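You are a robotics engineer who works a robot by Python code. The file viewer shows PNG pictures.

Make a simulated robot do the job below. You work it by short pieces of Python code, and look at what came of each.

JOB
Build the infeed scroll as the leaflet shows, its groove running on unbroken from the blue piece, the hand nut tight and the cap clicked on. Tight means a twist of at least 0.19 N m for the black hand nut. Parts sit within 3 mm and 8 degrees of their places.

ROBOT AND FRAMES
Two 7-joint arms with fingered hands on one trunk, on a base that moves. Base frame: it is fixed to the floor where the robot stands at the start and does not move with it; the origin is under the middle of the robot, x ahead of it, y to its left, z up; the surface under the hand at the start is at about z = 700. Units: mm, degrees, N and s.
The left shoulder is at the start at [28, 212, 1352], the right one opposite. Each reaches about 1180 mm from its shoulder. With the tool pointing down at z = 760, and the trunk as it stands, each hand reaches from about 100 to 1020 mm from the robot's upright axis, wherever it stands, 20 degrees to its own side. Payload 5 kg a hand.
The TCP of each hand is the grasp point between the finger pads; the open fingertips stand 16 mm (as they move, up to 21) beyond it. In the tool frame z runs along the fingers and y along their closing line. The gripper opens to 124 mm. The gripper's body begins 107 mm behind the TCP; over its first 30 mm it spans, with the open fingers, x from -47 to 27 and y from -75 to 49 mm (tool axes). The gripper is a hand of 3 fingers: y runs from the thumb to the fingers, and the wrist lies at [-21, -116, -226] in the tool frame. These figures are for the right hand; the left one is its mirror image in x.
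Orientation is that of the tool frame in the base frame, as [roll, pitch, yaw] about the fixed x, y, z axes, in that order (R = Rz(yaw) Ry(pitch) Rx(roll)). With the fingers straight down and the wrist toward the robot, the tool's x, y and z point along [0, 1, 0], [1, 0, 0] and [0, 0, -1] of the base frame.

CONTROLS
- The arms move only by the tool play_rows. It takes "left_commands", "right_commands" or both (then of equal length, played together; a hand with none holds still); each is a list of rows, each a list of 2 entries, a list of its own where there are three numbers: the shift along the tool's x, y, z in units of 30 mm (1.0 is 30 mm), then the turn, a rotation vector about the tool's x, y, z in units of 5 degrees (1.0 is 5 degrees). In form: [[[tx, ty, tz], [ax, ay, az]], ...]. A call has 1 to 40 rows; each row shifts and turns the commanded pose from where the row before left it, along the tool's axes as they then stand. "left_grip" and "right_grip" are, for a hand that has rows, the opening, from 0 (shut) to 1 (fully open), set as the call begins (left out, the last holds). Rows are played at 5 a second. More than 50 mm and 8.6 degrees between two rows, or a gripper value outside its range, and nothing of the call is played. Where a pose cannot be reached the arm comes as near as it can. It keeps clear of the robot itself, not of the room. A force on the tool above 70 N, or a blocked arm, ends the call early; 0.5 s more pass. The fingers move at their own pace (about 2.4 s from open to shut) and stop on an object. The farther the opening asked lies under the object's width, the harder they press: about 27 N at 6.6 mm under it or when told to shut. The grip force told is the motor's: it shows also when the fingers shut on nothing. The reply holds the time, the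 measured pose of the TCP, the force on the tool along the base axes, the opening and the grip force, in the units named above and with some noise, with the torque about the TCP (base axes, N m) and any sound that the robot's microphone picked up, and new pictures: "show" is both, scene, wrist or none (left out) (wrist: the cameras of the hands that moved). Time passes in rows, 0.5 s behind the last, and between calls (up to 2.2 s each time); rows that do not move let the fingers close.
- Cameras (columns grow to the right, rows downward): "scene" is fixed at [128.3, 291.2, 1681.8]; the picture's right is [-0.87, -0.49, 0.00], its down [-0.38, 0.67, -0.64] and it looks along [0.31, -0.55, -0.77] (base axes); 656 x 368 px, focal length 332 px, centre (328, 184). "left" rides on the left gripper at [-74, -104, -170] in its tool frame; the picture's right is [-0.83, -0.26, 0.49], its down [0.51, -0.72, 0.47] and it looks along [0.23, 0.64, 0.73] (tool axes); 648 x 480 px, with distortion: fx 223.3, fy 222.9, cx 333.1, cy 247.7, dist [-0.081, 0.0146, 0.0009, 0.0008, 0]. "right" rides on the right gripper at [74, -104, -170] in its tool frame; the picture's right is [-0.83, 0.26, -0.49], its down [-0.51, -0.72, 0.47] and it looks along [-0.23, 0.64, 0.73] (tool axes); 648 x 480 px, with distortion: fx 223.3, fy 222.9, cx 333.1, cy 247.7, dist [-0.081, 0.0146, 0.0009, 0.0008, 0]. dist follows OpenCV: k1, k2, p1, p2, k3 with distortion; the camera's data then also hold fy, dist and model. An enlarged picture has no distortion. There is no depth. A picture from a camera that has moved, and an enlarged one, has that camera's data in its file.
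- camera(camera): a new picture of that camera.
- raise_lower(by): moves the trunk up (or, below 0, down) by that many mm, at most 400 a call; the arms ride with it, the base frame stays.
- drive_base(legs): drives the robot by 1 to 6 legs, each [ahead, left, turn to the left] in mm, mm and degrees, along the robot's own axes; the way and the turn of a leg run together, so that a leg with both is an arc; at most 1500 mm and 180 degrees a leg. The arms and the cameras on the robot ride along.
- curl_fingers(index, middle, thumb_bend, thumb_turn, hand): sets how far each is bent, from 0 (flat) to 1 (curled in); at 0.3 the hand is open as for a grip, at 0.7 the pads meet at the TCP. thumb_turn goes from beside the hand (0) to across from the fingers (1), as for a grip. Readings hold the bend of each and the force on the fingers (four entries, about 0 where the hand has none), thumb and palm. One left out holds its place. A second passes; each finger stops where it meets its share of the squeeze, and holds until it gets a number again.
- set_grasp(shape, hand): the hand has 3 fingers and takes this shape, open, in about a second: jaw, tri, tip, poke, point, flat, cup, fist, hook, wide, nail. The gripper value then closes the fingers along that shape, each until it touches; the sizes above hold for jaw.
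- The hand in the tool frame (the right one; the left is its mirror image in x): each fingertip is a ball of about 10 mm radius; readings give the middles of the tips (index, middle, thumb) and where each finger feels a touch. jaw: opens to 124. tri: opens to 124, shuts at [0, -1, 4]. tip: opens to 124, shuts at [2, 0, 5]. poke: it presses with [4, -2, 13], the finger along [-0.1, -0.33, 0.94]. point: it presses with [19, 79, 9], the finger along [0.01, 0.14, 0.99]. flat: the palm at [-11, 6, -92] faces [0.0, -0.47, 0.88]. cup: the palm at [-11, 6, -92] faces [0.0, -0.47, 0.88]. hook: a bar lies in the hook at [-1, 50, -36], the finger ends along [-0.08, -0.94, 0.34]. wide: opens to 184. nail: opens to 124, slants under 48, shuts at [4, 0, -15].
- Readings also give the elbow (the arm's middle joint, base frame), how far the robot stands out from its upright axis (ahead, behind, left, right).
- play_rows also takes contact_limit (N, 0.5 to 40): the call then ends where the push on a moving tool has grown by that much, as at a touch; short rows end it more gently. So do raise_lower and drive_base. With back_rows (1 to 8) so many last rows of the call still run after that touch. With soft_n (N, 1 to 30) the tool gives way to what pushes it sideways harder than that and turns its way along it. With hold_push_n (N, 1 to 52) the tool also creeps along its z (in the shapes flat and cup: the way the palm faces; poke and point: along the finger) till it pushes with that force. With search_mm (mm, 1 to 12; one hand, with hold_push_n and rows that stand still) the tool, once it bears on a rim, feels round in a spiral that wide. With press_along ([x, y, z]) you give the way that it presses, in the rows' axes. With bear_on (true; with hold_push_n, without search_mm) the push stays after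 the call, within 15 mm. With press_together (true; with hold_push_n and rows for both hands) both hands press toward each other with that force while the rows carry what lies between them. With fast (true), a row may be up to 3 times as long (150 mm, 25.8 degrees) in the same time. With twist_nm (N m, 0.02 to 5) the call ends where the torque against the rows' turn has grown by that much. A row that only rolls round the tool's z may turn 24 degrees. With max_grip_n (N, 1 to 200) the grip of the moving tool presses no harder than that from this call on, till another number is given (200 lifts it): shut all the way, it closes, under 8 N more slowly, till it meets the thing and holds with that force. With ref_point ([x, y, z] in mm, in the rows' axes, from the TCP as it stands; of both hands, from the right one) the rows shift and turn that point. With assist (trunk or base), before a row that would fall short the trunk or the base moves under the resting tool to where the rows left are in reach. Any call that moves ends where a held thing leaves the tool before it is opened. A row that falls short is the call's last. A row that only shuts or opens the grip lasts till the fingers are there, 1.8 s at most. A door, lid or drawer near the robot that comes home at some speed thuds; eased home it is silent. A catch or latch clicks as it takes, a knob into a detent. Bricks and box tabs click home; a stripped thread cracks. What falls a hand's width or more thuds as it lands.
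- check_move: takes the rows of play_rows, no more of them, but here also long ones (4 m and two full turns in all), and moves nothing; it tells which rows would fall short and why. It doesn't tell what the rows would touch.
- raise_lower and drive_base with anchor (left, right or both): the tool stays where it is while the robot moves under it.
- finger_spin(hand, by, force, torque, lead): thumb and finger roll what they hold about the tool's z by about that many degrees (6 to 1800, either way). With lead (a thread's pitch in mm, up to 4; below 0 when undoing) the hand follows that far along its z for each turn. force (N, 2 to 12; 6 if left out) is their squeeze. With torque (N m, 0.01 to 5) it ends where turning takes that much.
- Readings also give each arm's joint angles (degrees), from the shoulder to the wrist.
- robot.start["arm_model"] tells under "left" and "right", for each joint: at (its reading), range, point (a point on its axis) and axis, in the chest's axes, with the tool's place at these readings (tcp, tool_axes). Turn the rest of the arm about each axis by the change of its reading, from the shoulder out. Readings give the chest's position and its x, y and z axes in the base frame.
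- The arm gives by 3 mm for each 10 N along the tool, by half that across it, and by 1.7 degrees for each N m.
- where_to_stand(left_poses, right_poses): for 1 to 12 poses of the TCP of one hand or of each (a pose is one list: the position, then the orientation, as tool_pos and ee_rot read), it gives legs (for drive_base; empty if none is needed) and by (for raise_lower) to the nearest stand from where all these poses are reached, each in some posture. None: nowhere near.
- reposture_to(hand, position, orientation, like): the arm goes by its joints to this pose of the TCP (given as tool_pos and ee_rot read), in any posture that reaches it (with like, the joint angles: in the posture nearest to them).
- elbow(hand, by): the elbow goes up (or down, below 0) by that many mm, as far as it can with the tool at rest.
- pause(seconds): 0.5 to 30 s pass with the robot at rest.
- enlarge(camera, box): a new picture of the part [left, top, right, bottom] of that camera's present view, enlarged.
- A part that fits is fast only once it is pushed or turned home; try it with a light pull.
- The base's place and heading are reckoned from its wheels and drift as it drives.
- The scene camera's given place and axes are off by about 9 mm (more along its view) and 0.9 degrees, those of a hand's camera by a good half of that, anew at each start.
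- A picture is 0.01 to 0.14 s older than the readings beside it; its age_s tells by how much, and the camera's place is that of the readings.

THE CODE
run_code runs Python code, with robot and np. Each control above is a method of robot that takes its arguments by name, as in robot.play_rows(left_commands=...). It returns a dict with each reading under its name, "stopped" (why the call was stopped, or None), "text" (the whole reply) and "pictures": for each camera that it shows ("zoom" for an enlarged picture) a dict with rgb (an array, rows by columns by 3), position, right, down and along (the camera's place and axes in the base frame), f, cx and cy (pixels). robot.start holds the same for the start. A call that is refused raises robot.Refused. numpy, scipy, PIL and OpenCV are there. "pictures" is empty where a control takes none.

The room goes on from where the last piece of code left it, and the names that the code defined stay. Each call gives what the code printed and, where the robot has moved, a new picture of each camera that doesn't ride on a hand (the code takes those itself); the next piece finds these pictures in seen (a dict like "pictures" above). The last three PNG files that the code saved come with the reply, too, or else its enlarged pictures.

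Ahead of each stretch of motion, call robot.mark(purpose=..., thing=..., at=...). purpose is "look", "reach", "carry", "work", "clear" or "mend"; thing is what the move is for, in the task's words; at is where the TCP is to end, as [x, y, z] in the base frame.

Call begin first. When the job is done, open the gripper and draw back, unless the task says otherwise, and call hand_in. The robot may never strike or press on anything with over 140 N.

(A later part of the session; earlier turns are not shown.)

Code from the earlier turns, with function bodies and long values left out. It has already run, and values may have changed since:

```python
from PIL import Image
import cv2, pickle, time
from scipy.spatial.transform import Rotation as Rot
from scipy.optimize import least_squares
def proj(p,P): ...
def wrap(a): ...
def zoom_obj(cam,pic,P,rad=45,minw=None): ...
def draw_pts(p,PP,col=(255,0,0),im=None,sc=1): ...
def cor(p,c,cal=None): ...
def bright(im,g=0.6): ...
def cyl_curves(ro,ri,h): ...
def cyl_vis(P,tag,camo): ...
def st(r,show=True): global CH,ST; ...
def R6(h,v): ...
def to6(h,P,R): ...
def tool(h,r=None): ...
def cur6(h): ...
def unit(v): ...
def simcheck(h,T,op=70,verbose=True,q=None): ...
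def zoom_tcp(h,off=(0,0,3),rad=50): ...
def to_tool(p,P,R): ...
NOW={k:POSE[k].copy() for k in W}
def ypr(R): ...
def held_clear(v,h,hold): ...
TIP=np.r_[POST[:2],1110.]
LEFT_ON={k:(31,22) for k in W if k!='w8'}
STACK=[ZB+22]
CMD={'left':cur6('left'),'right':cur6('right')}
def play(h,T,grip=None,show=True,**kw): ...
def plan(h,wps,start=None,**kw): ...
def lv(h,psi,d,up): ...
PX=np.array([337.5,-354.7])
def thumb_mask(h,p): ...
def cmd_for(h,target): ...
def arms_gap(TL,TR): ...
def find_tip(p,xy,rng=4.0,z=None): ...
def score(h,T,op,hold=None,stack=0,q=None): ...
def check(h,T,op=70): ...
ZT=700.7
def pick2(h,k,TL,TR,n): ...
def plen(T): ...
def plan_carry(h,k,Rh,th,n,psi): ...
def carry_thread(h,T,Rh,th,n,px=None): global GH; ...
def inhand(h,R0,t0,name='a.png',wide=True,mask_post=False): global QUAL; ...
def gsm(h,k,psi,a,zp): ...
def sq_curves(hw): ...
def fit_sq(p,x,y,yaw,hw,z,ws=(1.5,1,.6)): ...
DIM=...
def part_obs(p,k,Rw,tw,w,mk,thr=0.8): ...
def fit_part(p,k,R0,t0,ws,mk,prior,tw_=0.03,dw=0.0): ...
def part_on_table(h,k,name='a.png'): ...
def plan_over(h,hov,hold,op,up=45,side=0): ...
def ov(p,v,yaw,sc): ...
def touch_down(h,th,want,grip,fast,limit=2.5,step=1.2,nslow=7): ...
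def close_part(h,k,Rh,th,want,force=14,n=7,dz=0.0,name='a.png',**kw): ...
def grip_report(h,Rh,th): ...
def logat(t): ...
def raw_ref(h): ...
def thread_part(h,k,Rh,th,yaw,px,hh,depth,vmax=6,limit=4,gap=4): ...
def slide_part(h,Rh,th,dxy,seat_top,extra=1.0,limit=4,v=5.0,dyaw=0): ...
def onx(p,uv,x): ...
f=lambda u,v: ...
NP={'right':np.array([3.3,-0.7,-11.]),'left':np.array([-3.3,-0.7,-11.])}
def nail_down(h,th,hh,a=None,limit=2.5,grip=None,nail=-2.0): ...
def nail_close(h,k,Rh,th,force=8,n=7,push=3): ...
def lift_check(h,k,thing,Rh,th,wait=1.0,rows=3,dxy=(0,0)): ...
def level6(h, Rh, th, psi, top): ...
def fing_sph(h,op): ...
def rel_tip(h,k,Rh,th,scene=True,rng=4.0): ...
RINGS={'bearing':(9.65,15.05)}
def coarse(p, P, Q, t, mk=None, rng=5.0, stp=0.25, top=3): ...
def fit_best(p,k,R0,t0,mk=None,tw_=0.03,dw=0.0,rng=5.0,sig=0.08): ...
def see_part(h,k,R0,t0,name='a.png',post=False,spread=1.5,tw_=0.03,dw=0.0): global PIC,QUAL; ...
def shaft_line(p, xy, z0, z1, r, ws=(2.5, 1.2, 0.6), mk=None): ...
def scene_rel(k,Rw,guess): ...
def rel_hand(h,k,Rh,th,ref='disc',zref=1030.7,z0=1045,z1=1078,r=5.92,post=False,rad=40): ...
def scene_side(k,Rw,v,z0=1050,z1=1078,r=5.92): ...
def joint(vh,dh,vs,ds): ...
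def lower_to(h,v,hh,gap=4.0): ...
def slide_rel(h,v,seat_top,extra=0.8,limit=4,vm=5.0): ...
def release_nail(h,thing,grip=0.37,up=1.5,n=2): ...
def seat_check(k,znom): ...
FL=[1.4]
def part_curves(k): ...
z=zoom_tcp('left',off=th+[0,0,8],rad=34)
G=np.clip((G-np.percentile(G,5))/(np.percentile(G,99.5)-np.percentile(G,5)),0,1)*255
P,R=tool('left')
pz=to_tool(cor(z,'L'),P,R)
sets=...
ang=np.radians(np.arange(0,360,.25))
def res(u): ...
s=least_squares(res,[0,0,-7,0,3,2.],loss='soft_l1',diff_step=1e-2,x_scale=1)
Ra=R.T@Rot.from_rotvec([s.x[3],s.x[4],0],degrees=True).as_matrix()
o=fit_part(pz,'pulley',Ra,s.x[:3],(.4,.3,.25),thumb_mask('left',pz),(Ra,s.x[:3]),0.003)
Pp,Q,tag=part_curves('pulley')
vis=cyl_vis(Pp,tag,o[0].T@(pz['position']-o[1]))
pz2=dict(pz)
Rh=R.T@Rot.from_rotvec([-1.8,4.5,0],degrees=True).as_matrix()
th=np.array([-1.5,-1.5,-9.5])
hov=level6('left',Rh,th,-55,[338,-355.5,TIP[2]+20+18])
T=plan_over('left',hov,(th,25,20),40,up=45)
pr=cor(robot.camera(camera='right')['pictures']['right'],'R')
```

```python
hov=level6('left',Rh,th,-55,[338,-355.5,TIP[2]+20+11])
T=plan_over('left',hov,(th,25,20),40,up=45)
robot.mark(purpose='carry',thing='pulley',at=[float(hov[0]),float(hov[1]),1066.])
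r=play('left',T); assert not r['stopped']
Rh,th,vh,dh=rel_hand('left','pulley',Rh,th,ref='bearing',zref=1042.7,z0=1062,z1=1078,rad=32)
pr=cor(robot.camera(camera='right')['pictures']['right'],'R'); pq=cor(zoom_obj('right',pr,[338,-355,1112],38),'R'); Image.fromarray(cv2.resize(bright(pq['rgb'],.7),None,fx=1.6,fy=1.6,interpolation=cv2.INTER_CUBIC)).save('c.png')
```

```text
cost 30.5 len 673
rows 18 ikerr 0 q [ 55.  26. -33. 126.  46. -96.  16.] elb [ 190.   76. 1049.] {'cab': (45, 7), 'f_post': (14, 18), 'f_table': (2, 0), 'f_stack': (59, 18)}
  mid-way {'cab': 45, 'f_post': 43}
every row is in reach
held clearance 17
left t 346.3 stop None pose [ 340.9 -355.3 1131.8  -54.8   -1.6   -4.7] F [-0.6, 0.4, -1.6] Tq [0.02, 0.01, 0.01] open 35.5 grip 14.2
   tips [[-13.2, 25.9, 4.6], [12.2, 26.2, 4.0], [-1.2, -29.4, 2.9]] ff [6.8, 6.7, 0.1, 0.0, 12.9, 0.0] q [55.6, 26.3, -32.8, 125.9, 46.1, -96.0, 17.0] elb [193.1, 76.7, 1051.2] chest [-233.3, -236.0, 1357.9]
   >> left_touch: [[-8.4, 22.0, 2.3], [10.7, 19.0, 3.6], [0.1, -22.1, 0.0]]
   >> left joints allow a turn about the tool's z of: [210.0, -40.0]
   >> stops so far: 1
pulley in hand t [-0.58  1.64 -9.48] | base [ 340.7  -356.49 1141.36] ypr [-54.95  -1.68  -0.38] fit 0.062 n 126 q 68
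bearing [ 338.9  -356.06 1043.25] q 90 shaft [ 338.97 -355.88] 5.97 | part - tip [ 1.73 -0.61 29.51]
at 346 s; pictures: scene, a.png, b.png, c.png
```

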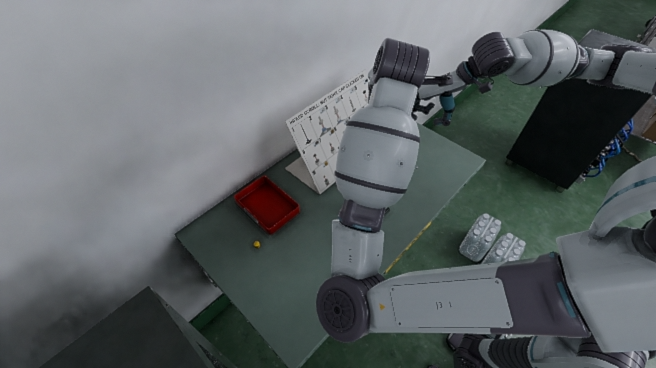

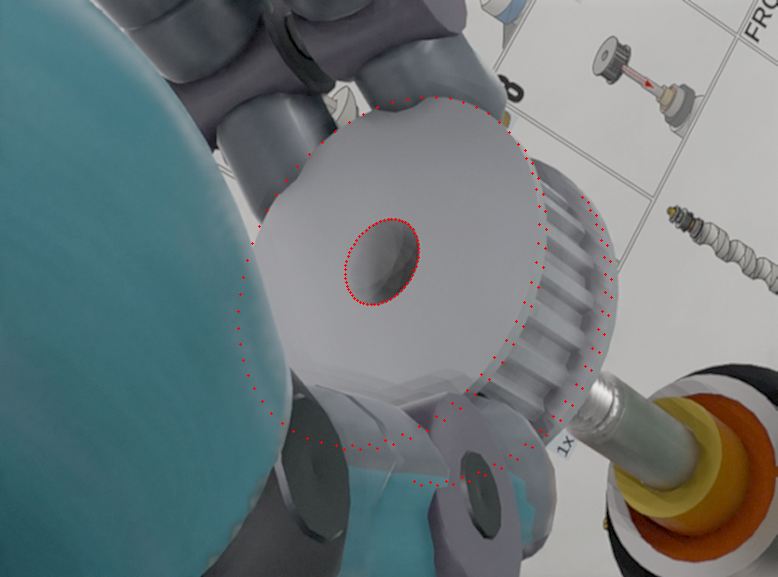

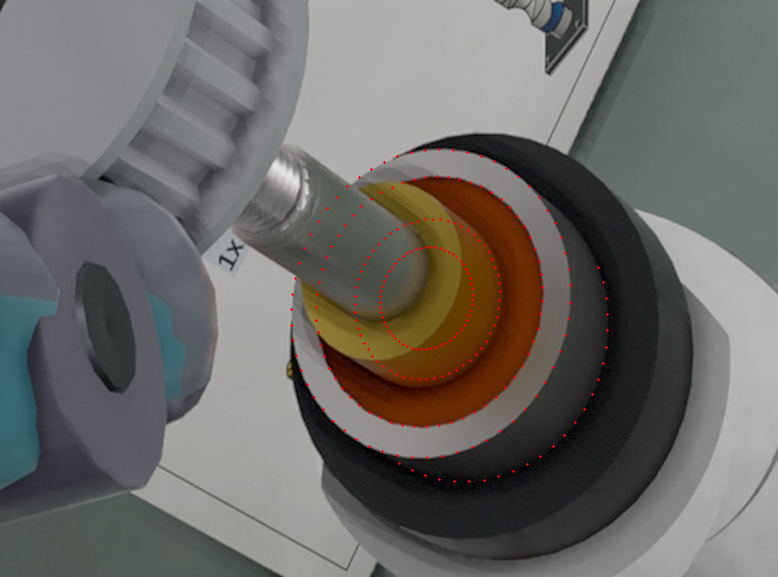

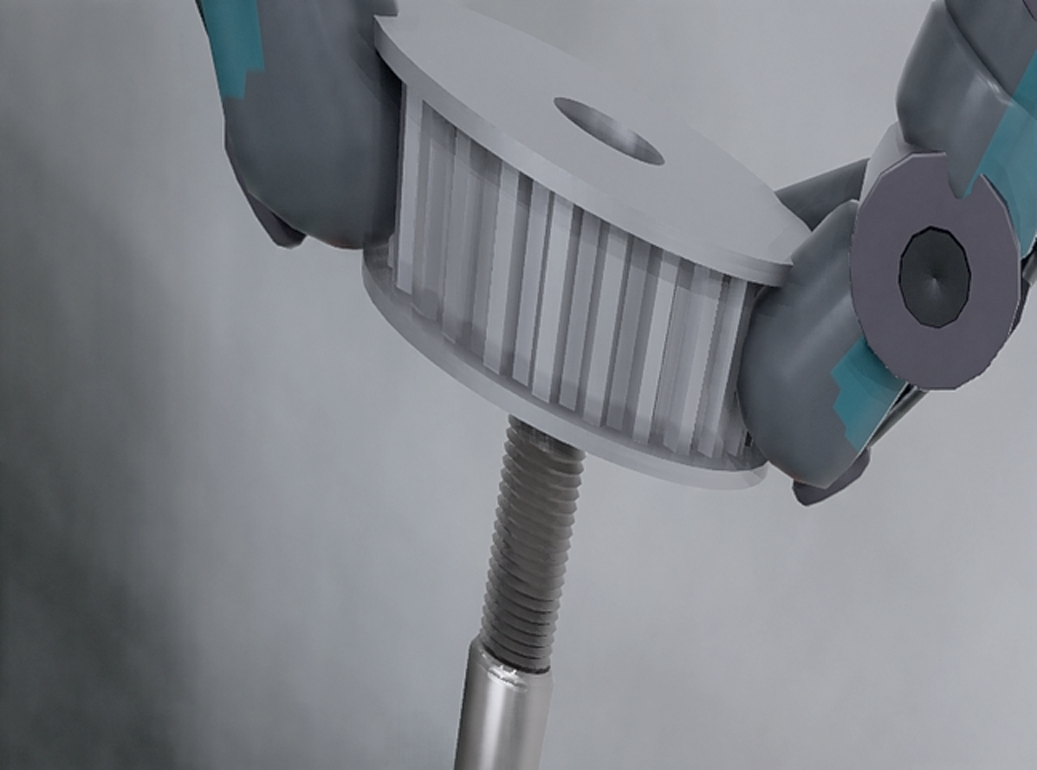

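```python
P,R=tool('left'); Rw=R@Rh; top=R@th+P
best=None
for dR in ([0,0],[2,0],[-2,0],[0,2],[0,-2]):
    R0_=Rot.from_rotvec([*dR,0],degrees=True).as_matrix()@Rw
    o=fit_best(pq,'pulley',R0_,top,None,0.003,0.02,rng=6)
    if best is None or o[0]>best[0]: best=o
q,Rq,tq,e,n=best; print(q,tq,'axis',Rq[:,2].round(4),'left says',Rw[:,2].round(4),e)
sl=shaft_line(pq,PX,1066,1080,5.92,ws=(5,2.5,1.2,.6)); print('shaft',sl)
Pp,Q,tag=part_curves('pulley'); vis=cyl_vis(Pp,tag,Rq.T@(pq['position']-tq)); zs=np.linspace(1066,1080,8)
X=np.vstack([Pp[vis]@Rq.T+tq]+[np.c_[np.tile(sl[0]+s_*5.92*sl[1],(8,1)),zs] for s_ in(-1,1)])
Image.fromarray(bright(draw_pts(pq,X,sc=1.6),.7)).save('c.png')
bot=tq-Rq[:,2]*20; print('bottom across the view',(bot[:2]-sl[0])@sl[1],'top',(tq[:2]-sl[0])@sl[1],'normal',sl[1],'| left says top',vh[:2]@sl[1])
```

```text
102.41749684339464 [ 339.05 -356.86 1140.75] axis [-0.    0.03  1.  ] left says [-0.01  0.03  1.  ] 0.040290296611519394
shaft (array([ 338.04, -355.51]), array([ 0.56, -0.83]), np.float64(5.924230622032276))
bottom across the view 2.301981961250678 top 1.6883033862277965 normal [ 0.56 -0.83] | left says top 1.4755004773830265
at 346 s; pictures: c.png
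```

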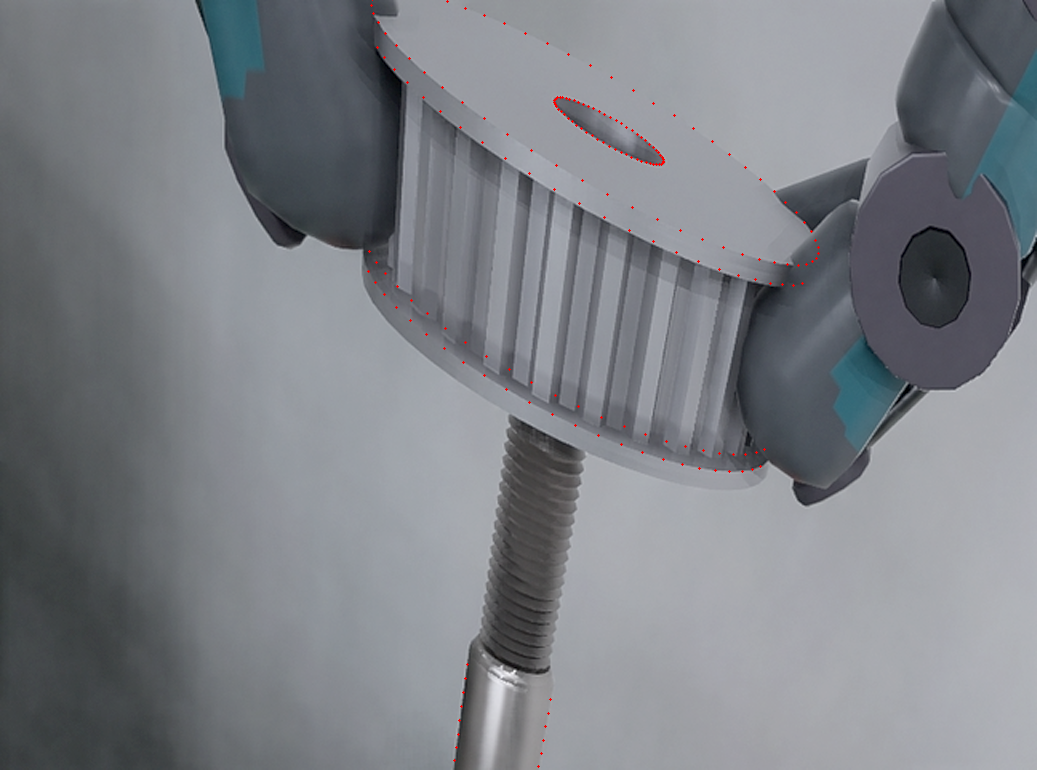

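```python
DIM['pulley']=(25.0,6.15,22.0); FL[0]=2.0
q,Rq,tq,e,n=fit_best(pq,'pulley',Rq,tq,None,0.003,0.02,rng=2); print(q,tq,'axis',np.degrees(Rq[:2,2]).round(2),e)
Rh,th,vh,dh=rel_hand('left','pulley',R.T@Rq,th,ref='bearing',zref=1042.7,z0=1062,z1=1078,rad=32); Rw=R@Rh; print('left axis',np.degrees(Rw[:2,2]).round(2))
ax=unit(Rq[:,2]+Rw[:,2]); vb=vh-ax*22; print('bottom by left',vb,'across right view',vb[:2]@sl[1],'right says',((tq-ax*22)[:2]-sl[0])@sl[1], 'along',(tq[:2]-sl[0])@[-sl[1][1],sl[1][0]],vh[:2]@[-sl[1][1],sl[1][0]])
```

```text
137.6340086147068 [ 339.09 -356.86 1140.75] axis [-0.2   1.99] 0.024318457060316614
pulley in hand t [-0.6   1.73 -9.42] | base [ 340.74 -356.58 1141.31] ypr [-54.96  -1.68  -0.77] fit 0.047 n 134 q 85
bearing [ 338.93 -356.07 1043.22] q 89 shaft [ 338.99 -355.89] 5.97 | part - tip [ 1.75 -0.69 29.49]
left axis [-0.33  1.82]
bottom by left [ 1.85 -1.42  7.5 ] across right view 2.2128970456598194 right says 2.3649590902553257 along 0.11077473806295944 1.0627660451717234
at 346 s; pictures: a.png, b.png
```

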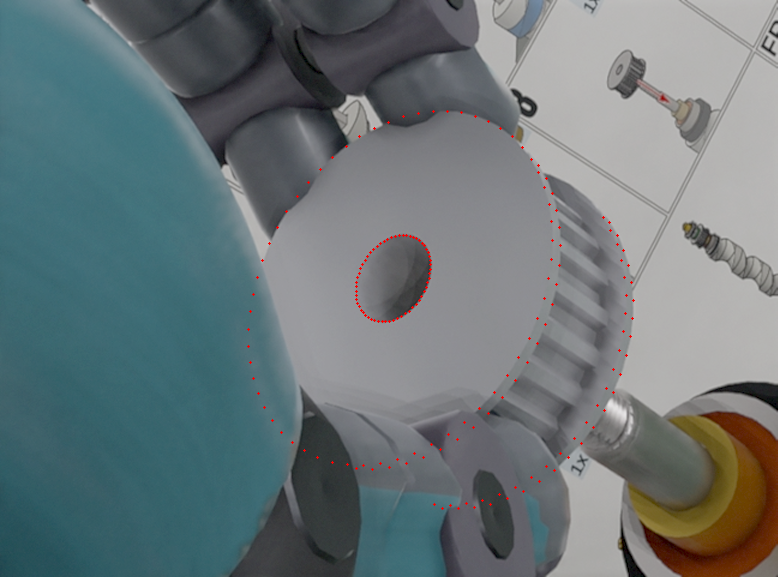

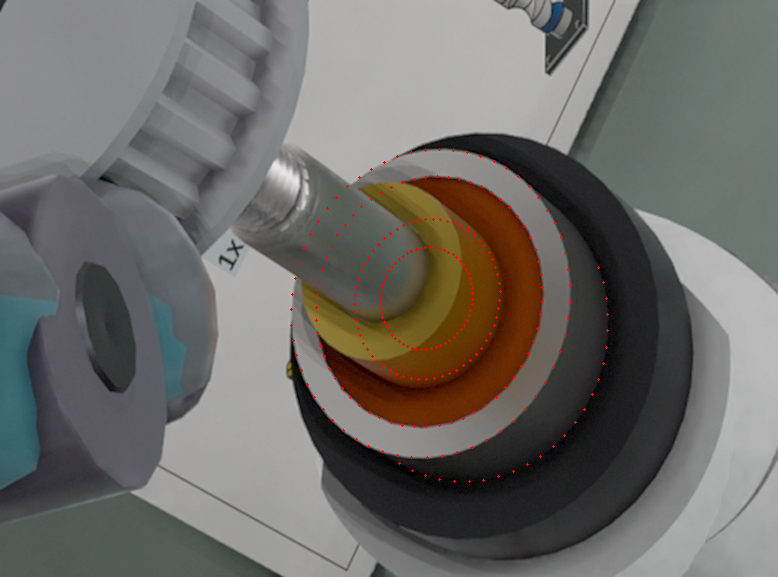

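```python
def slide_lev(h,v,ax,th,seat_top,extra=0.5,limit=4,vm=5.0,first=(1.5,3.5)):
    c=CMD[h]; Rc=R6(h,c); dR=Rot.from_rotvec(np.cross(ax,[0,0,1.])).as_matrix(); e=to6(h,c[:3]+Rc@th-np.r_[v[:2],0]-dR@Rc@th,dR@Rc); e[3]=c[3]+wrap(e[3]-c[3]); print('correction',e-c)
    D=v[2]+TIP[2]-seat_top+extra; zs=[0.,*first]
    while zs[-1]<D-0.01: zs.append(min(D,zs[-1]+min(vm,max(1.2,0.45*(D-zs[-1])))))
    T=np.array([c+(e-c)*min(1,i/1.6)-[0,0,z,0,0,0] for i,z in enumerate(zs)]); print('rows',len(T)-1,'way %.1f'%D)
    r=play(h,T,contact_limit=limit); print('went %.1f'%(c[2]-cur6(h)[2])); return r
r=slide_lev('left',np.array([1.6,-0.85,29.5]),ax,th,1076.7,limit=5)
Rh,th=see_part('left','pulley',Rh,th,'a.png',post=True)
pq=cor(zoom_obj('right',pr,[338,-355,1075],45),'R'); Image.fromarray(cv2.resize(bright(pq['rgb'],.7),None,fx=1.4,fy=1.4,interpolation=cv2.INTER_CUBIC)).save('c.png')
```

```text
correction [-1.64  1.16  0.05 -0.07 -0.87  1.71]
rows 17 way 64.6
left t 350.0 stop None pose [ 339.8 -355.9 1069.5  -54.8   -2.3   -3.2] F [-3.9, -0.7, 0.4] Tq [0.02, 0.05, -0.03] open 35.5 grip 14.2
   tips [[-13.2, 25.9, 4.6], [12.2, 26.2, 4.0], [-1.2, -29.4, 2.9]] ff [7.1, 6.3, 0.0, 0.0, 13.3, 0.0] q [50.5, 27.7, -35.5, 125.0, 41.8, -91.4, 15.0] elb [161.0, 95.9, 1021.8] chest [-233.8, -236.2, 1357.9]
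   >> left_touch: [[-8.9, 20.9, 3.3], [9.7, 18.4, 3.7], [0.4, -21.7, 1.4]]
   >> left joints allow a turn about the tool's z of: [210.0, -50.0]
   >> stops so far: 1
went 63.2
pulley in hand t [-1.36 -0.76 -6.77] | base [ 337.81 -355.91 1076.15] ypr [-54.91  -0.44  -0.44] fit 0.051 n 121 q 63
at 350 s; pictures: scene, a.png, c.png
```

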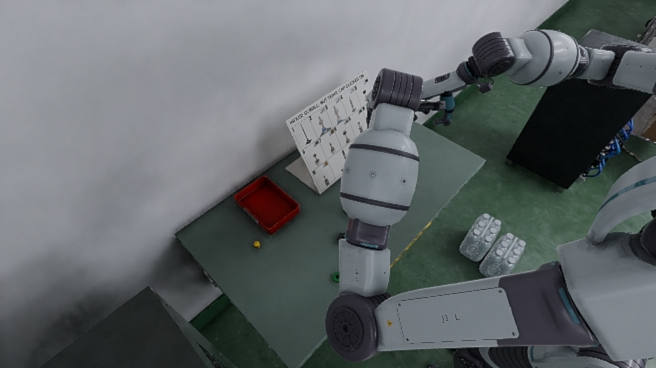

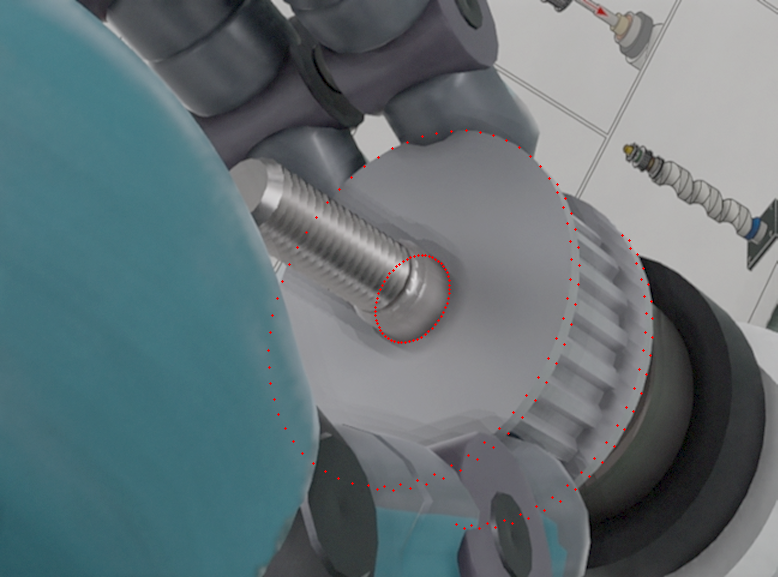

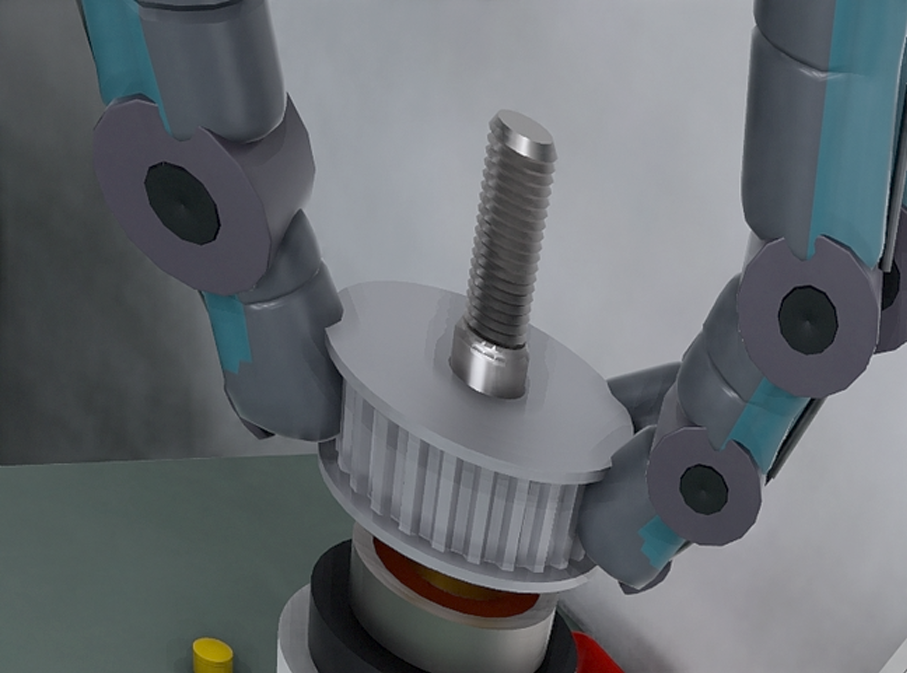

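```python
robot.mark(purpose='clear',thing='pulley',at=cur6('left')[:3].tolist())
c=CMD['left']; r=play('left',np.array([c,c,c,c]),grip=0.6); STACK[0]=1076.7
IGN={'green'}; c=CMD['left']
for psi in (-15,0,15):
    g=np.r_[0,0,0,psi,1,0.]; g[:3]=np.r_[NOW['green'][:2],ZT+45]-R6('left',g)@NP['left']*[1,1,0]
    T=plan('left',[c+lv('left',c[3],70,35),(c+g)/2+[25,35,30,0,0,0],g+[0,0,40,0,0,0],g],blend=[30,400,30])
    print(psi,end=' '); q,_,_=simcheck('left',T,72)
    hov=g.copy(); hov[:3]=[*PX,TIP[2]+8]; hov[3]=-55
    T2=plan('left',[(g+hov)/2+[20,20,60,0,0,0],hov+[20,40,10,0,0,0],hov,hov-[0,0,40,0,0,0]],start=g,blend=[400,30,1])
    print('    ',end=' '); simcheck('left',T2,45,q=q)
```

```text
left t 352.2 stop None pose [ 338.6 -355.1 1069.3  -54.8   -2.5   -3.2] F [-0.5, 0.2, 0.5] Tq [-0.01, 0.01, -0.02] open 73.5 grip 0.1
   tips [[-12.8, 47.5, 4.4], [12.8, 46.9, 5.3], [-0.1, -47.8, 3.6]] ff [0.0, 0.1, 0.1, 0.1, 0.1, 0.1] q [50.5, 27.8, -35.5, 125.0, 41.8, -91.4, 14.9] elb [161.0, 95.9, 1021.8] chest [-233.4, -236.0, 1357.9]
   >> left_mean force: [-0.65, -0.33, 0.19]
   >> right_mean force: [0.17, 0.13, 0.1]
   >> left joints allow a turn about the tool's z of: [210.0, -50.0]
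   >> stops so far: 1
-15 rows 14 ikerr 0 q [  3.  41. -17. 119.  15. -60.  35.] elb [-122.  270.  986.] {'cab': (46, 10), 'f_post': (-6, 0), 'f_table': (29, 14), 'f_stack': (5, 0)}
     rows 15 ikerr 0 q [ 53.  27. -35. 123.  47. -94.  17.] elb [ 176.   89. 1037.] {'cab': (48, 4), 'f_post': (-2, 15), 'f_table': (29, 0), 'f_stack': (-7, 15)}
0 rows 14 ikerr 0 q [  3.  38. -19. 120.   4. -68.  50.] elb [-128.  247.  967.] {'cab': (60, 9), 'f_post': (-6, 0), 'f_table': (29, 14), 'f_stack': (5, 0)}
     rows 15 ikerr 0 q [ 53.  27. -35. 123.  47. -94.  16.] elb [ 174.   86. 1035.] {'cab': (62, 5), 'f_post': (-2, 15), 'f_table': (29, 0), 'f_stack': (-7, 15), 'lim4': (65, 7)}
15 rows 14 ikerr 0 q [  5.  34. -21. 120.  -4. -78.  63.] elb [-126.  222.  950.] {'f_post': (-6, 0), 'f_table': (29, 14), 'f_stack': (5, 0)}
     rows 15 ikerr 0 q [ 52.  27. -34. 123.  46. -95.  16.] elb [ 173.   84. 1032.] {'f_post': (-2, 15), 'f_table': (29, 0), 'f_stack': (-7, 15), 'lim4': (61, 7)}
at 352 s; pictures: scene
```

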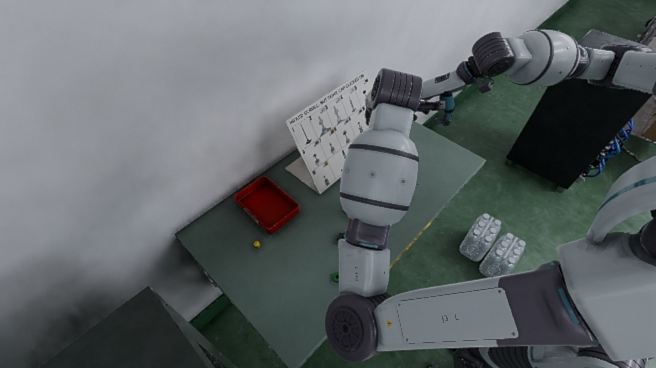

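```python
g=np.r_[0,0,0,0,1,0.]; g[:3]=np.r_[NOW['green'][:2],ZT+70]-R6('left',g)@NP['left']*[1,1,0]
T=plan('left',[c+lv('left',c[3],70,35),(c+g)/2+[25,35,20,0,0,0],g],blend=[30,400]); check('left',T,72)
robot.mark(purpose='reach',thing='green washer',at=[float(g[0]),float(g[1]),696.])
r=play('left',T); assert not r['stopped']
r=st(robot.set_grasp(shape='nail',hand='left'))
Rh,th=part_on_table('left','green','a.png')
seat_check('pulley',1076.7)
P,R=tool('left'); X=R@th+P; assert np.linalg.norm(X[:2]-NOW['green'][:2])<5
e=g.copy(); e[:3]=np.r_[0.5*(X[:2]+NOW['green'][:2]),ZT+20]-R6('left',g)@NP['left']*[1,1,0]
r=play('left',plan('left',[e],n=9),grip=0.33)
Rh,th=part_on_table('left','green','b.png')
```

```text
rows 14 ikerr 0 q [  4.  38. -18. 122.   6. -71.  50.] elb [-123.  252.  971.] {'cab': (62, 9), 'f_post': (-6, 0), 'f_table': (54, 14), 'f_stack': (5, 0)}
  mid-way {'f_stack': 45}
every row is in reach
left t 355.5 stop None pose [312.7 -79.3 770.5  -0.2   1.   -0.2] F [-0.3, 0.1, 0.1] Tq [-0.03, -0.01, 0.0] open 73.6 grip 0.2
   tips [[-12.8, 47.5, 4.4], [12.8, 46.9, 5.3], [-0.1, -47.8, 3.6]] ff [0.1, 0.0, 0.1, 0.1, 0.0, 0.1] q [3.1, 37.3, -16.2, 122.5, 5.8, -71.1, 47.9] elb [-124.5, 249.6, 965.4] chest [-233.4, -236.1, 1357.9]
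   >> left joints allow a turn about the tool's z of: [250.0, -120.0]
   >> stops so far: 1
green in hand t [-4.5  -1.92 60.98] | base [310.77 -85.26 710.  ] ypr [ 0.   -0.1   0.01] fit 0.052 n 144 q 71
   off by [ 0.47 -0.86  1.3 ]
pulley on the axis at [ 338.47 -356.25 1075.38] nominal 1076.7 q 111 tilt [0.05 0.05]
left t 358.6 stop None pose [312.5 -78.7 721.1  -0.2   1.   -0.1] F [0.1, 0.4, 0.3] Tq [0.0, 0.02, 0.04] open 41.4 grip 0.0
   tips [[-2.8, 30.7, -14.3], [13.3, -3.3, -57.5], [-2.6, -32.1, -16.8]] ff [0.0, 0.1, 0.1, 0.0, 0.0, 0.1] q [2.4, 35.6, -18.0, 117.1, 2.9, -65.5, 48.6] elb [-138.0, 238.9, 955.4] chest [-233.3, -236.0, 1357.7]
   >> left joints allow a turn about the tool's z of: [250.0, -130.0]
   >> stops so far: 1
green in hand t [-4.92 -1.18 11.51] | base [311.32 -83.81 709.68] ypr [-0.    0.01 -0.03] fit 0.055 n 133 q 66
   off by [1.02 0.59 0.98]
at 359 s; pictures: scene, a.png, b.png
```

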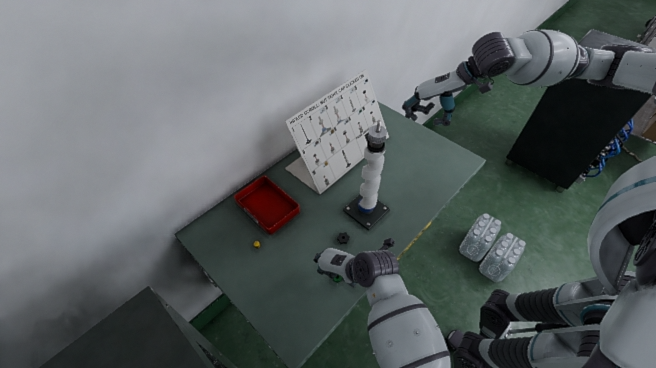

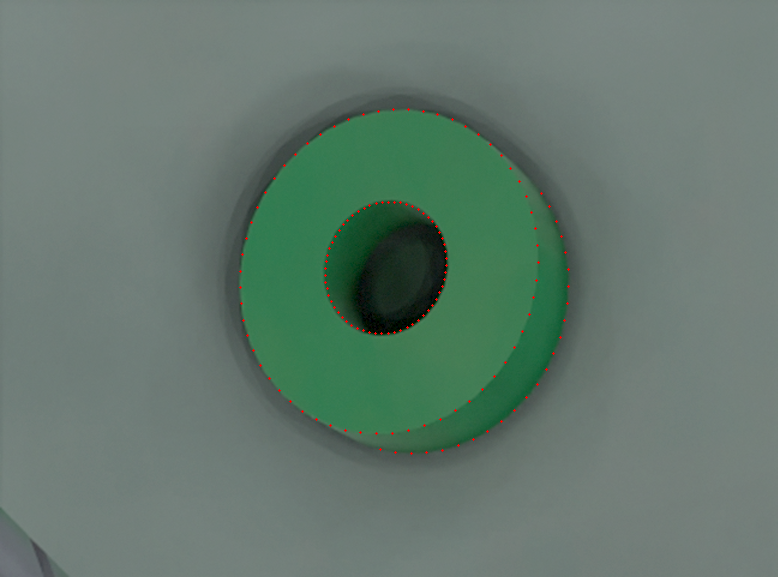

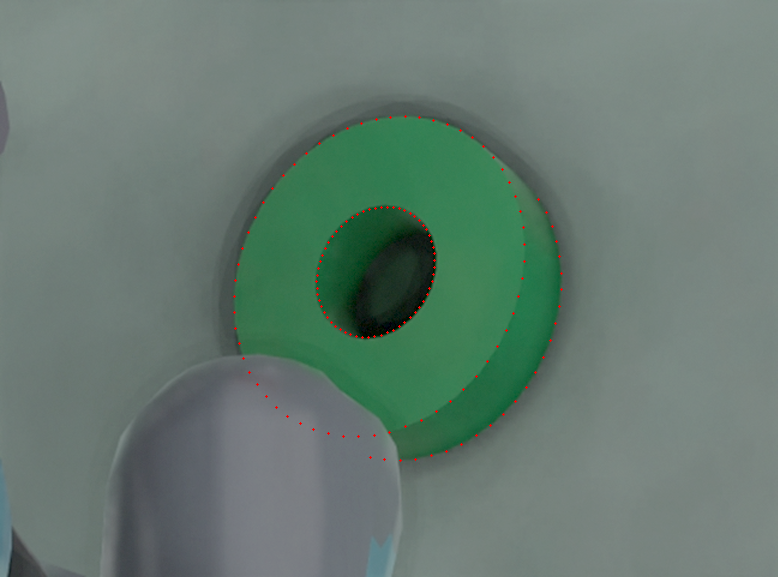

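```python
NP['left']=np.array([-4.0,-1.0,-11.])
def nail_down(h,th,hh,a=None,b=0.,limit=2.5,grip=None,nail=-5.0):
    P,R=tool(h); top=R@th+P; c=CMD[h]; m=cur6(h); e=m.copy()
    if a is not None: e[4]=a
    e[5]=b; Re=R6(h,e); e[:2]=top[:2]-(Re@NP[h])[:2]; e[2]=top[2]-hh+nail
    e=cmd_for(h,e); D=c[2]-e[2]; print('shift',e-c); zs=[0.]
    while zs[-1]<D+5: zs.append(zs[-1]+min(5,max(1.2,0.5*(D-1.5-zs[-1]))))
    fr=lambda z:min(1,z/max(8,D-24))
    T=np.array([np.r_[(c+(e-c)*fr(z))[:2],c[2]-z,(c+(e-c)*fr(z))[3:]] for z in zs]); print('rows',len(T)-1)
    return play(h,T,grip=grip,contact_limit=limit)
r=nail_down('left',th,8,a=0.5,b=-1.3,nail=-5.5)
Rh,th=part_on_table('left','green','b.png'); grip_report('left',Rh,th)
assert abs(th[0]+4)<2.5 and abs(th[1]+1)<3
Rh,th=nail_close('left','green',Rh,th,6)
pq=cor(zoom_obj('right',pr,[*NOW['green'][:2],715],60),'R'); Image.fromarray(cv2.resize(bright(pq['rgb'],.7),None,fx=1.4,fy=1.4,interpolation=cv2.INTER_CUBIC)).save('c.png')
```

```text
shift [  0.09  -1.21 -24.92   0.    -0.5   -1.2 ]
rows 13
left t 361.5 stop stopped in row 12 (left hand): the force on the tool changed by as much as was asked; the commanded pose now lies on the row's line, as far along as the tool got pose [313.1 -81.4 695.3  -0.1   0.4  -1.3] F [-0.1, 0.5, 1.2] Tq [-0.04, -0.02, -0.02] open 41.2 grip 0.0
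   tips [[-3.6, 30.2, -13.4], [13.3, -3.3, -57.5], [-3.1, -30.7, -16.8]] ff [1.0, 0.0, 0.0, 0.0, 0.1, 0.0] q [1.9, 33.9, -18.9, 114.1, -0.5, -62.3, 49.0] elb [-145.5, 225.6, 948.8] chest [-233.3, -236.1, 1357.7]
   >> left_touch: [[-7.3, 25.0, -4.2], -, -]
   >> left joints allow a turn about the tool's z of: [250.0, -140.0]
   >> stops so far: 1
   >> stopped in row 12 (left hand): the force on the tool changed by as much as was asked; the commanded pose now lies on the row's line, as far along as the tool got
green in hand t [ -3.48  -2.04 -14.65] | base [310.72 -84.78 709.92] ypr [ 0.   -0.12 -0.02] fit 0.052 n 140 q 72
   off by [ 0.42 -0.38  1.22]
  tips over top face [-0.6, 42.7, 1.6] touch [[-7.3, 25.0, -4.2], None, None]
left t 364.5 stop None pose [313.  -81.4 695.1  -0.3   0.5  -1.2] F [-0.5, 0.2, 2.1] Tq [-0.02, -0.02, 0.01] open 22.8 grip 5.9
   tips [[-5.4, 20.3, -14.3], [12.9, -2.3, -69.9], [-3.6, -22.8, -17.0]] ff [5.0, 0.0, 0.1, 0.0, 6.0, 0.0] q [1.9, 33.9, -18.9, 114.1, -0.5, -62.3, 49.0] elb [-148.6, 226.8, 950.8] chest [-233.5, -236.1, 1357.7]
   >> left_mean force: [-0.72, 0.2, 3.15]
   >> left_touch: [[-2.7, 12.8, -12.7], -, [-5.7, -15.5, -12.9]]
   >> right_mean force: [0.06, -0.03, 0.09]
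   >> left joints allow a turn about the tool's z of: [250.0, -140.0]
   >> stops so far: 1
green in hand t [ -4.09  -0.67 -14.97] | base [312.   -85.35 710.09] ypr [-0.2  -1.48 -0.16] fit 0.069 n 112 q 55
  tips over top face [-0.8, 54.8, 2.1] touch [[-2.7, 12.8, -12.7], None, [-5.7, -15.5, -12.9]]
at 365 s; pictures: scene, b.png, a.png, c.png
```

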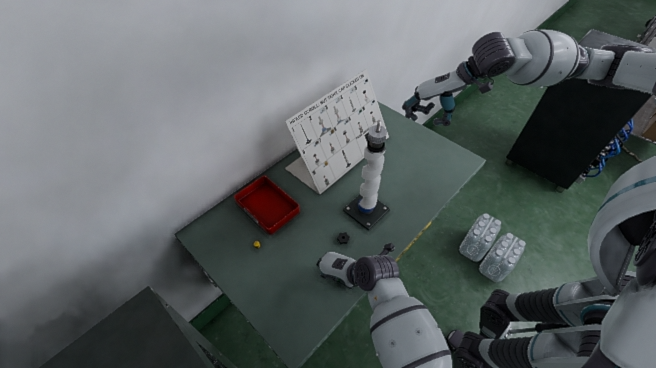

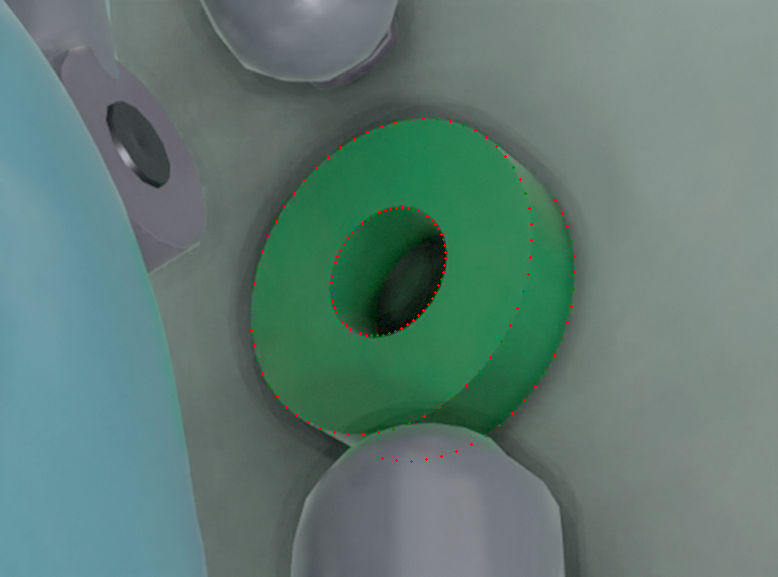

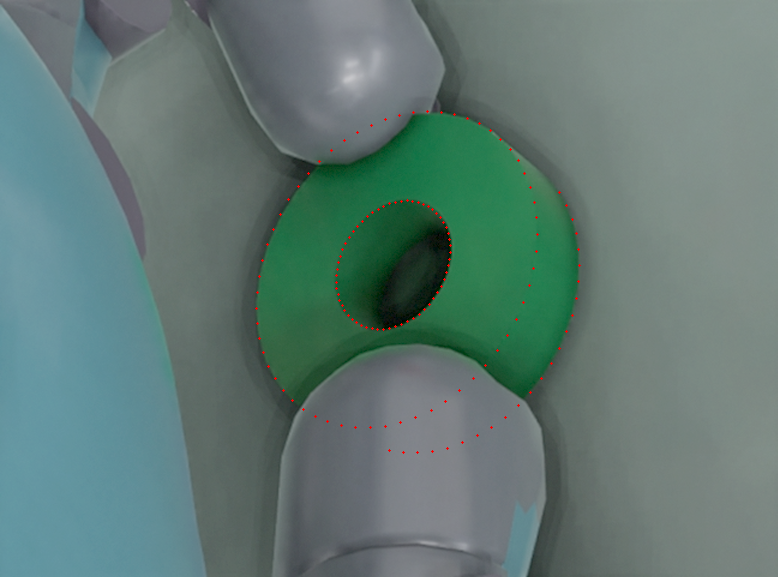

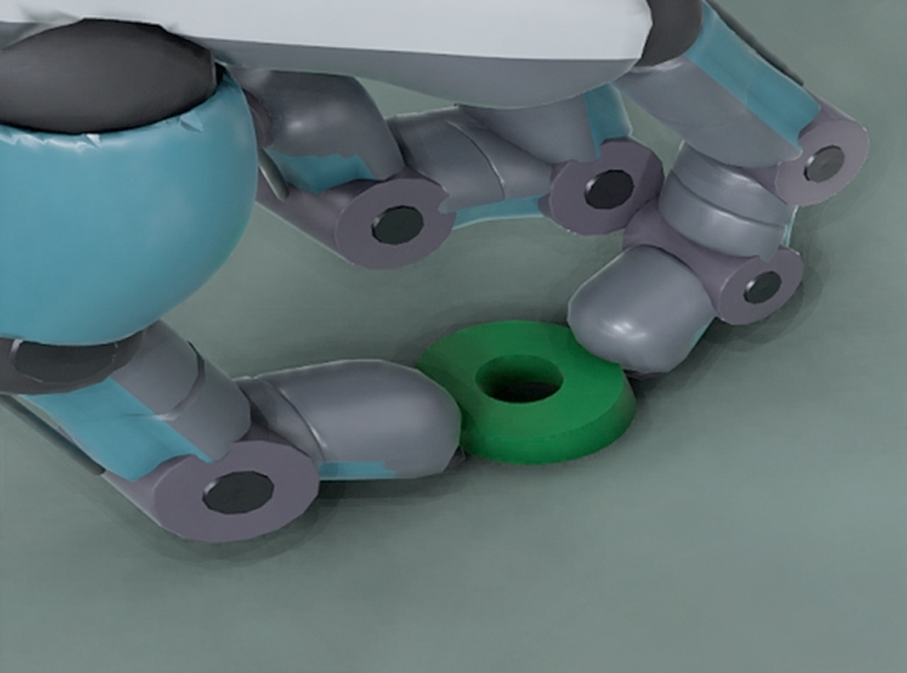

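```python
Rh,th=lift_check('left','green','green washer',Rh,th,2.0,rows=2)
pq=cor(zoom_obj('right',pr,[*NOW['green'][:2],725],45),'R'); Image.fromarray(cv2.resize(bright(pq['rgb'],.7),None,fx=1.4,fy=1.4,interpolation=cv2.INTER_CUBIC)).save('c.png')
```

```text
left t 365.3 stop None pose [313.6 -80.7 709.9  -0.3   0.4  -1.2] F [0.0, 0.4, 0.1] Tq [-0.03, -0.03, -0.01] open 19.6 grip 6.1
   tips [[-5.4, 18.5, -13.9], [13.0, -1.9, -71.4], [-2.8, -22.8, -15.8]] ff [5.1, 0.1, 0.0, 0.0, 5.2, 0.0] q [2.1, 34.3, -18.4, 115.8, 0.2, -64.0, 48.6] elb [-143.7, 228.3, 951.1] chest [-233.3, -236.0, 1357.7]
   >> left_touch: [[-1.3, 12.1, -6.3], -, [0.5, -15.5, -5.8]]
   >> left joints allow a turn about the tool's z of: [250.0, -140.0]
   >> stops so far: 1
green in hand t [-4.7  -1.06 -9.1 ] | base [312.32 -85.33 719.  ] ypr [-0.2  -0.87  2.98] fit 0.063 n 116 q 60
  tips over top face [5.0, 61.1, 6.5] touch [[-1.3, 12.1, -6.3], None, [0.5, -15.5, -5.8]]
left t 367.3 stop None pose [313.4 -80.8 709.7  -0.3   0.4  -1.2] F [0.4, -0.4, -0.8] Tq [0.01, 0.0, -0.02] open 19.6 grip 5.8
   tips [[-5.4, 18.5, -13.9], [13.0, -1.9, -71.4], [-2.8, -22.8, -15.8]] ff [5.1, 0.0, 0.0, 0.1, 5.2, 0.0] q [2.1, 34.3, -18.4, 115.8, 0.3, -64.1, 48.6] elb [-143.7, 228.3, 951.1] chest [-233.2, -236.1, 1357.7]
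   >> left_mean force: [0.14, -0.28, -0.19]
   >> left_touch: [[-0.7, 12.2, -6.1], -, [1.6, -15.4, -6.1]]
   >> right_mean force: [-0.11, -0.01, -0.17]
   >> stops so far: 1
green in hand t [-4.73 -1.04 -9.25] | base [312.14 -85.46 718.96] ypr [-0.18 -0.49  3.25] fit 0.061 n 115 q 54
  tips over top face [4.9, 60.9, 6.1] touch [[-0.7, 12.2, -6.1], None, [1.6, -15.4, -6.1]]
at 367 s; pictures: scene, a.png, b.png, c.png
```

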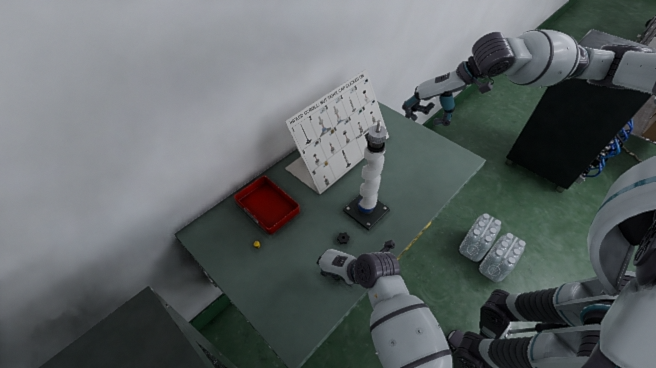

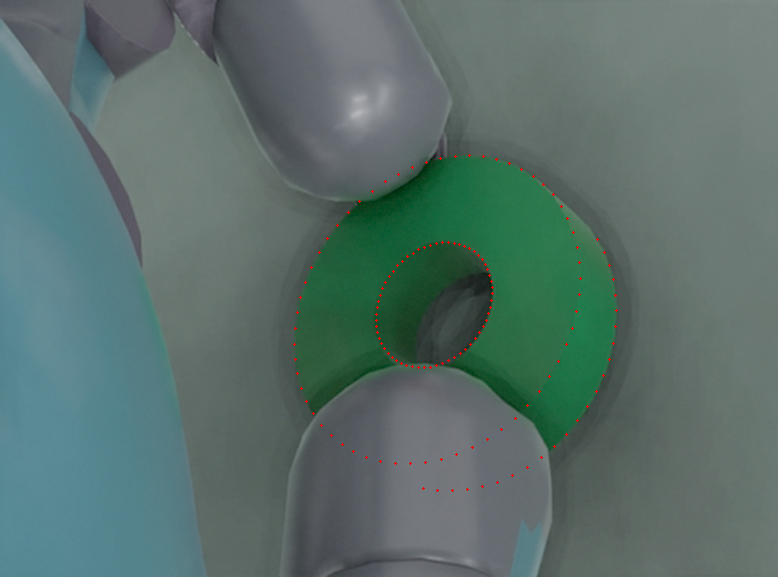

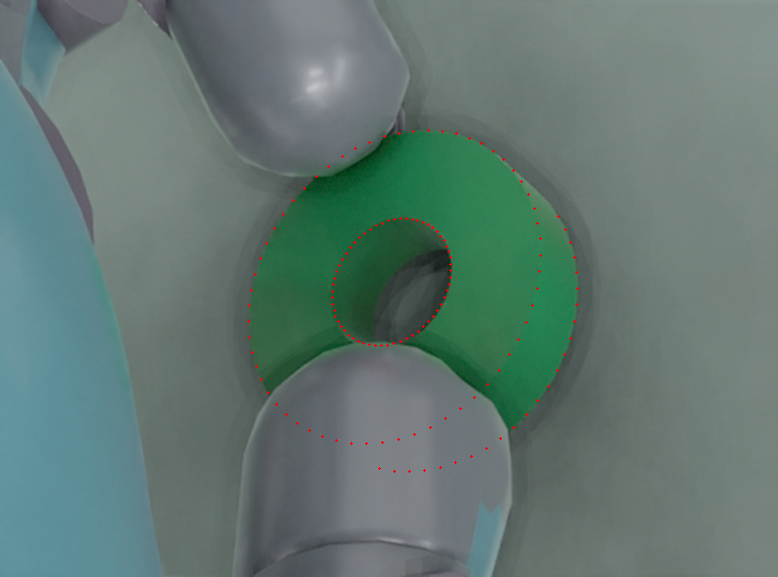

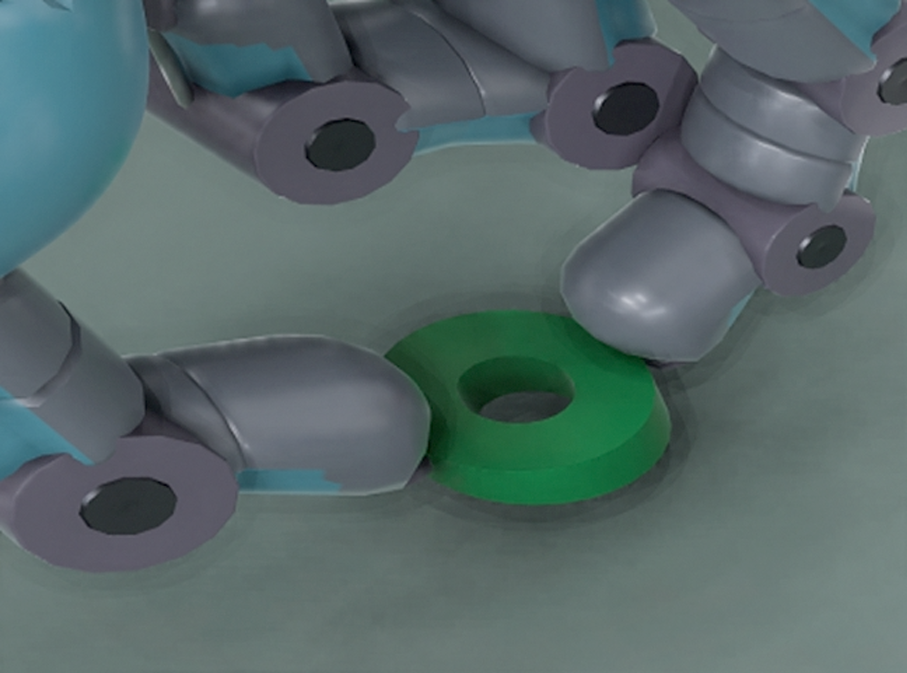

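```python
IGN=set(); DIM['green']=(15.0,6.15,8.0)
hov=level6('left',Rh,th,-55,[338,-355.5,TIP[2]+8+15]); print(hov)
c=CMD['left']; cands=[]
for mx,my,mz in ((330,-150,900),(345,-160,930),(360,-180,900),(345,-200,930),(370,-190,950),(330,-190,960)):
    for fr in (0.4,0.7):
        m=c+(hov-c)*fr; m[:3]=mx,my,mz
        T=plan('left',[c+[0,0,30,0,0,0],m,hov+[0,50,14,0,0,0],hov],blend=[25,400,40],vmax=38,ein=3); cands.append((score('left',T,20,(th,15,8))+plen(T)/60,len(cands),T))
cands.sort(key=lambda x:x[:2]); T=cands[0][2]; check('left',T,20); hc=min(held_clear(v,'left',(th,15,8))['held'] for v in T[:-2]); print('held',hc); assert hc>12
r=play('left',T); assert not r['stopped']
Rh,th,vh,dh=rel_hand('left','green',Rh,th,ref='pulley',zref=1076.7,z0=1087,z1=1100,r=4.9,rad=36)
pq=cor(zoom_obj('right',pr,[338,-355,1108],36),'R'); P,R=tool('left')
q,Rq,tq,e,n=fit_best(pq,'green',R@Rh,R@th+P,None,0.003,0.02,rng=6); print(q,tq,'axis right',np.degrees(Rq[:2,2]),'left',np.degrees((R@Rh)[:2,2]))
xr,s_=find_tip(pq,PX,3); print('tip by right',xr,'part - tip',tq-np.r_[xr,TIP[2]])
Pp,Q,tag=part_curves('green'); vis=cyl_vis(Pp,tag,Rq.T@(pq['position']-tq)); a_=np.radians(np.arange(0,360,15.))
Image.fromarray(bright(draw_pts(pq,np.vstack([Pp[vis]@Rq.T+tq,np.c_[xr[0]+3.96*np.cos(a_),xr[1]+3.96*np.sin(a_),0*a_+TIP[2]]]),sc=1.6),.7)).save('c.png')
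```

```text
[ 342.05 -354.08 1124.78  -55.      3.65   -0.72]
rows 17 ikerr 0 q [ 55.  25. -31. 122.  51. -98.  17.] elb [ 191.   70. 1047.] {'f_post': (17, 17), 'f_table': (11, 0), 'f_stack': (35, 12), 'lim4': (57, 9)}
  mid-way {'f_post': 32, 'f_stack': 35}
every row is in reach
held 20.904340858735168
left t 371.2 stop None pose [ 342.7 -355.1 1125.   -54.7    3.8   -0.5] F [-0.3, 0.1, 0.1] Tq [0.06, -0.02, -0.01] open 19.7 grip 5.8
   tips [[-4.9, 18.2, -14.1], [13.0, -1.9, -71.4], [-2.8, -22.8, -15.8]] ff [4.8, 0.0, 0.0, 0.0, 4.9, 0.0] q [55.5, 24.8, -31.0, 122.0, 50.7, -98.4, 17.3] elb [193.0, 65.9, 1045.6] chest [-233.4, -235.9, 1358.0]
   >> left_touch: [[-1.1, 12.0, -6.0], -, [-1.3, -16.2, -5.6]]
   >> left joints allow a turn about the tool's z of: [200.0, -130.0]
   >> stops so far: 1
green in hand t [-3.79 -2.02 -8.54] | base [ 338.86 -355.25 1133.75] ypr [-54.6   -0.15   0.32] fit 0.064 n 119 q 59
pulley [ 339.32 -355.19 1076.51] q 76 shaft [ 339.52 -354.72] 4.61 | part - tip [-0.67 -0.53 22.64]
107.37317359599163 [ 337.6  -355.5  1134.21] axis right [-0.37 -0.08] left [-0.35 -0.06]
tip by right [ 340.7  -353.74] part - tip [-3.1  -1.76 22.91]
at 371 s; pictures: scene, a.png, b.png, c.png
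```

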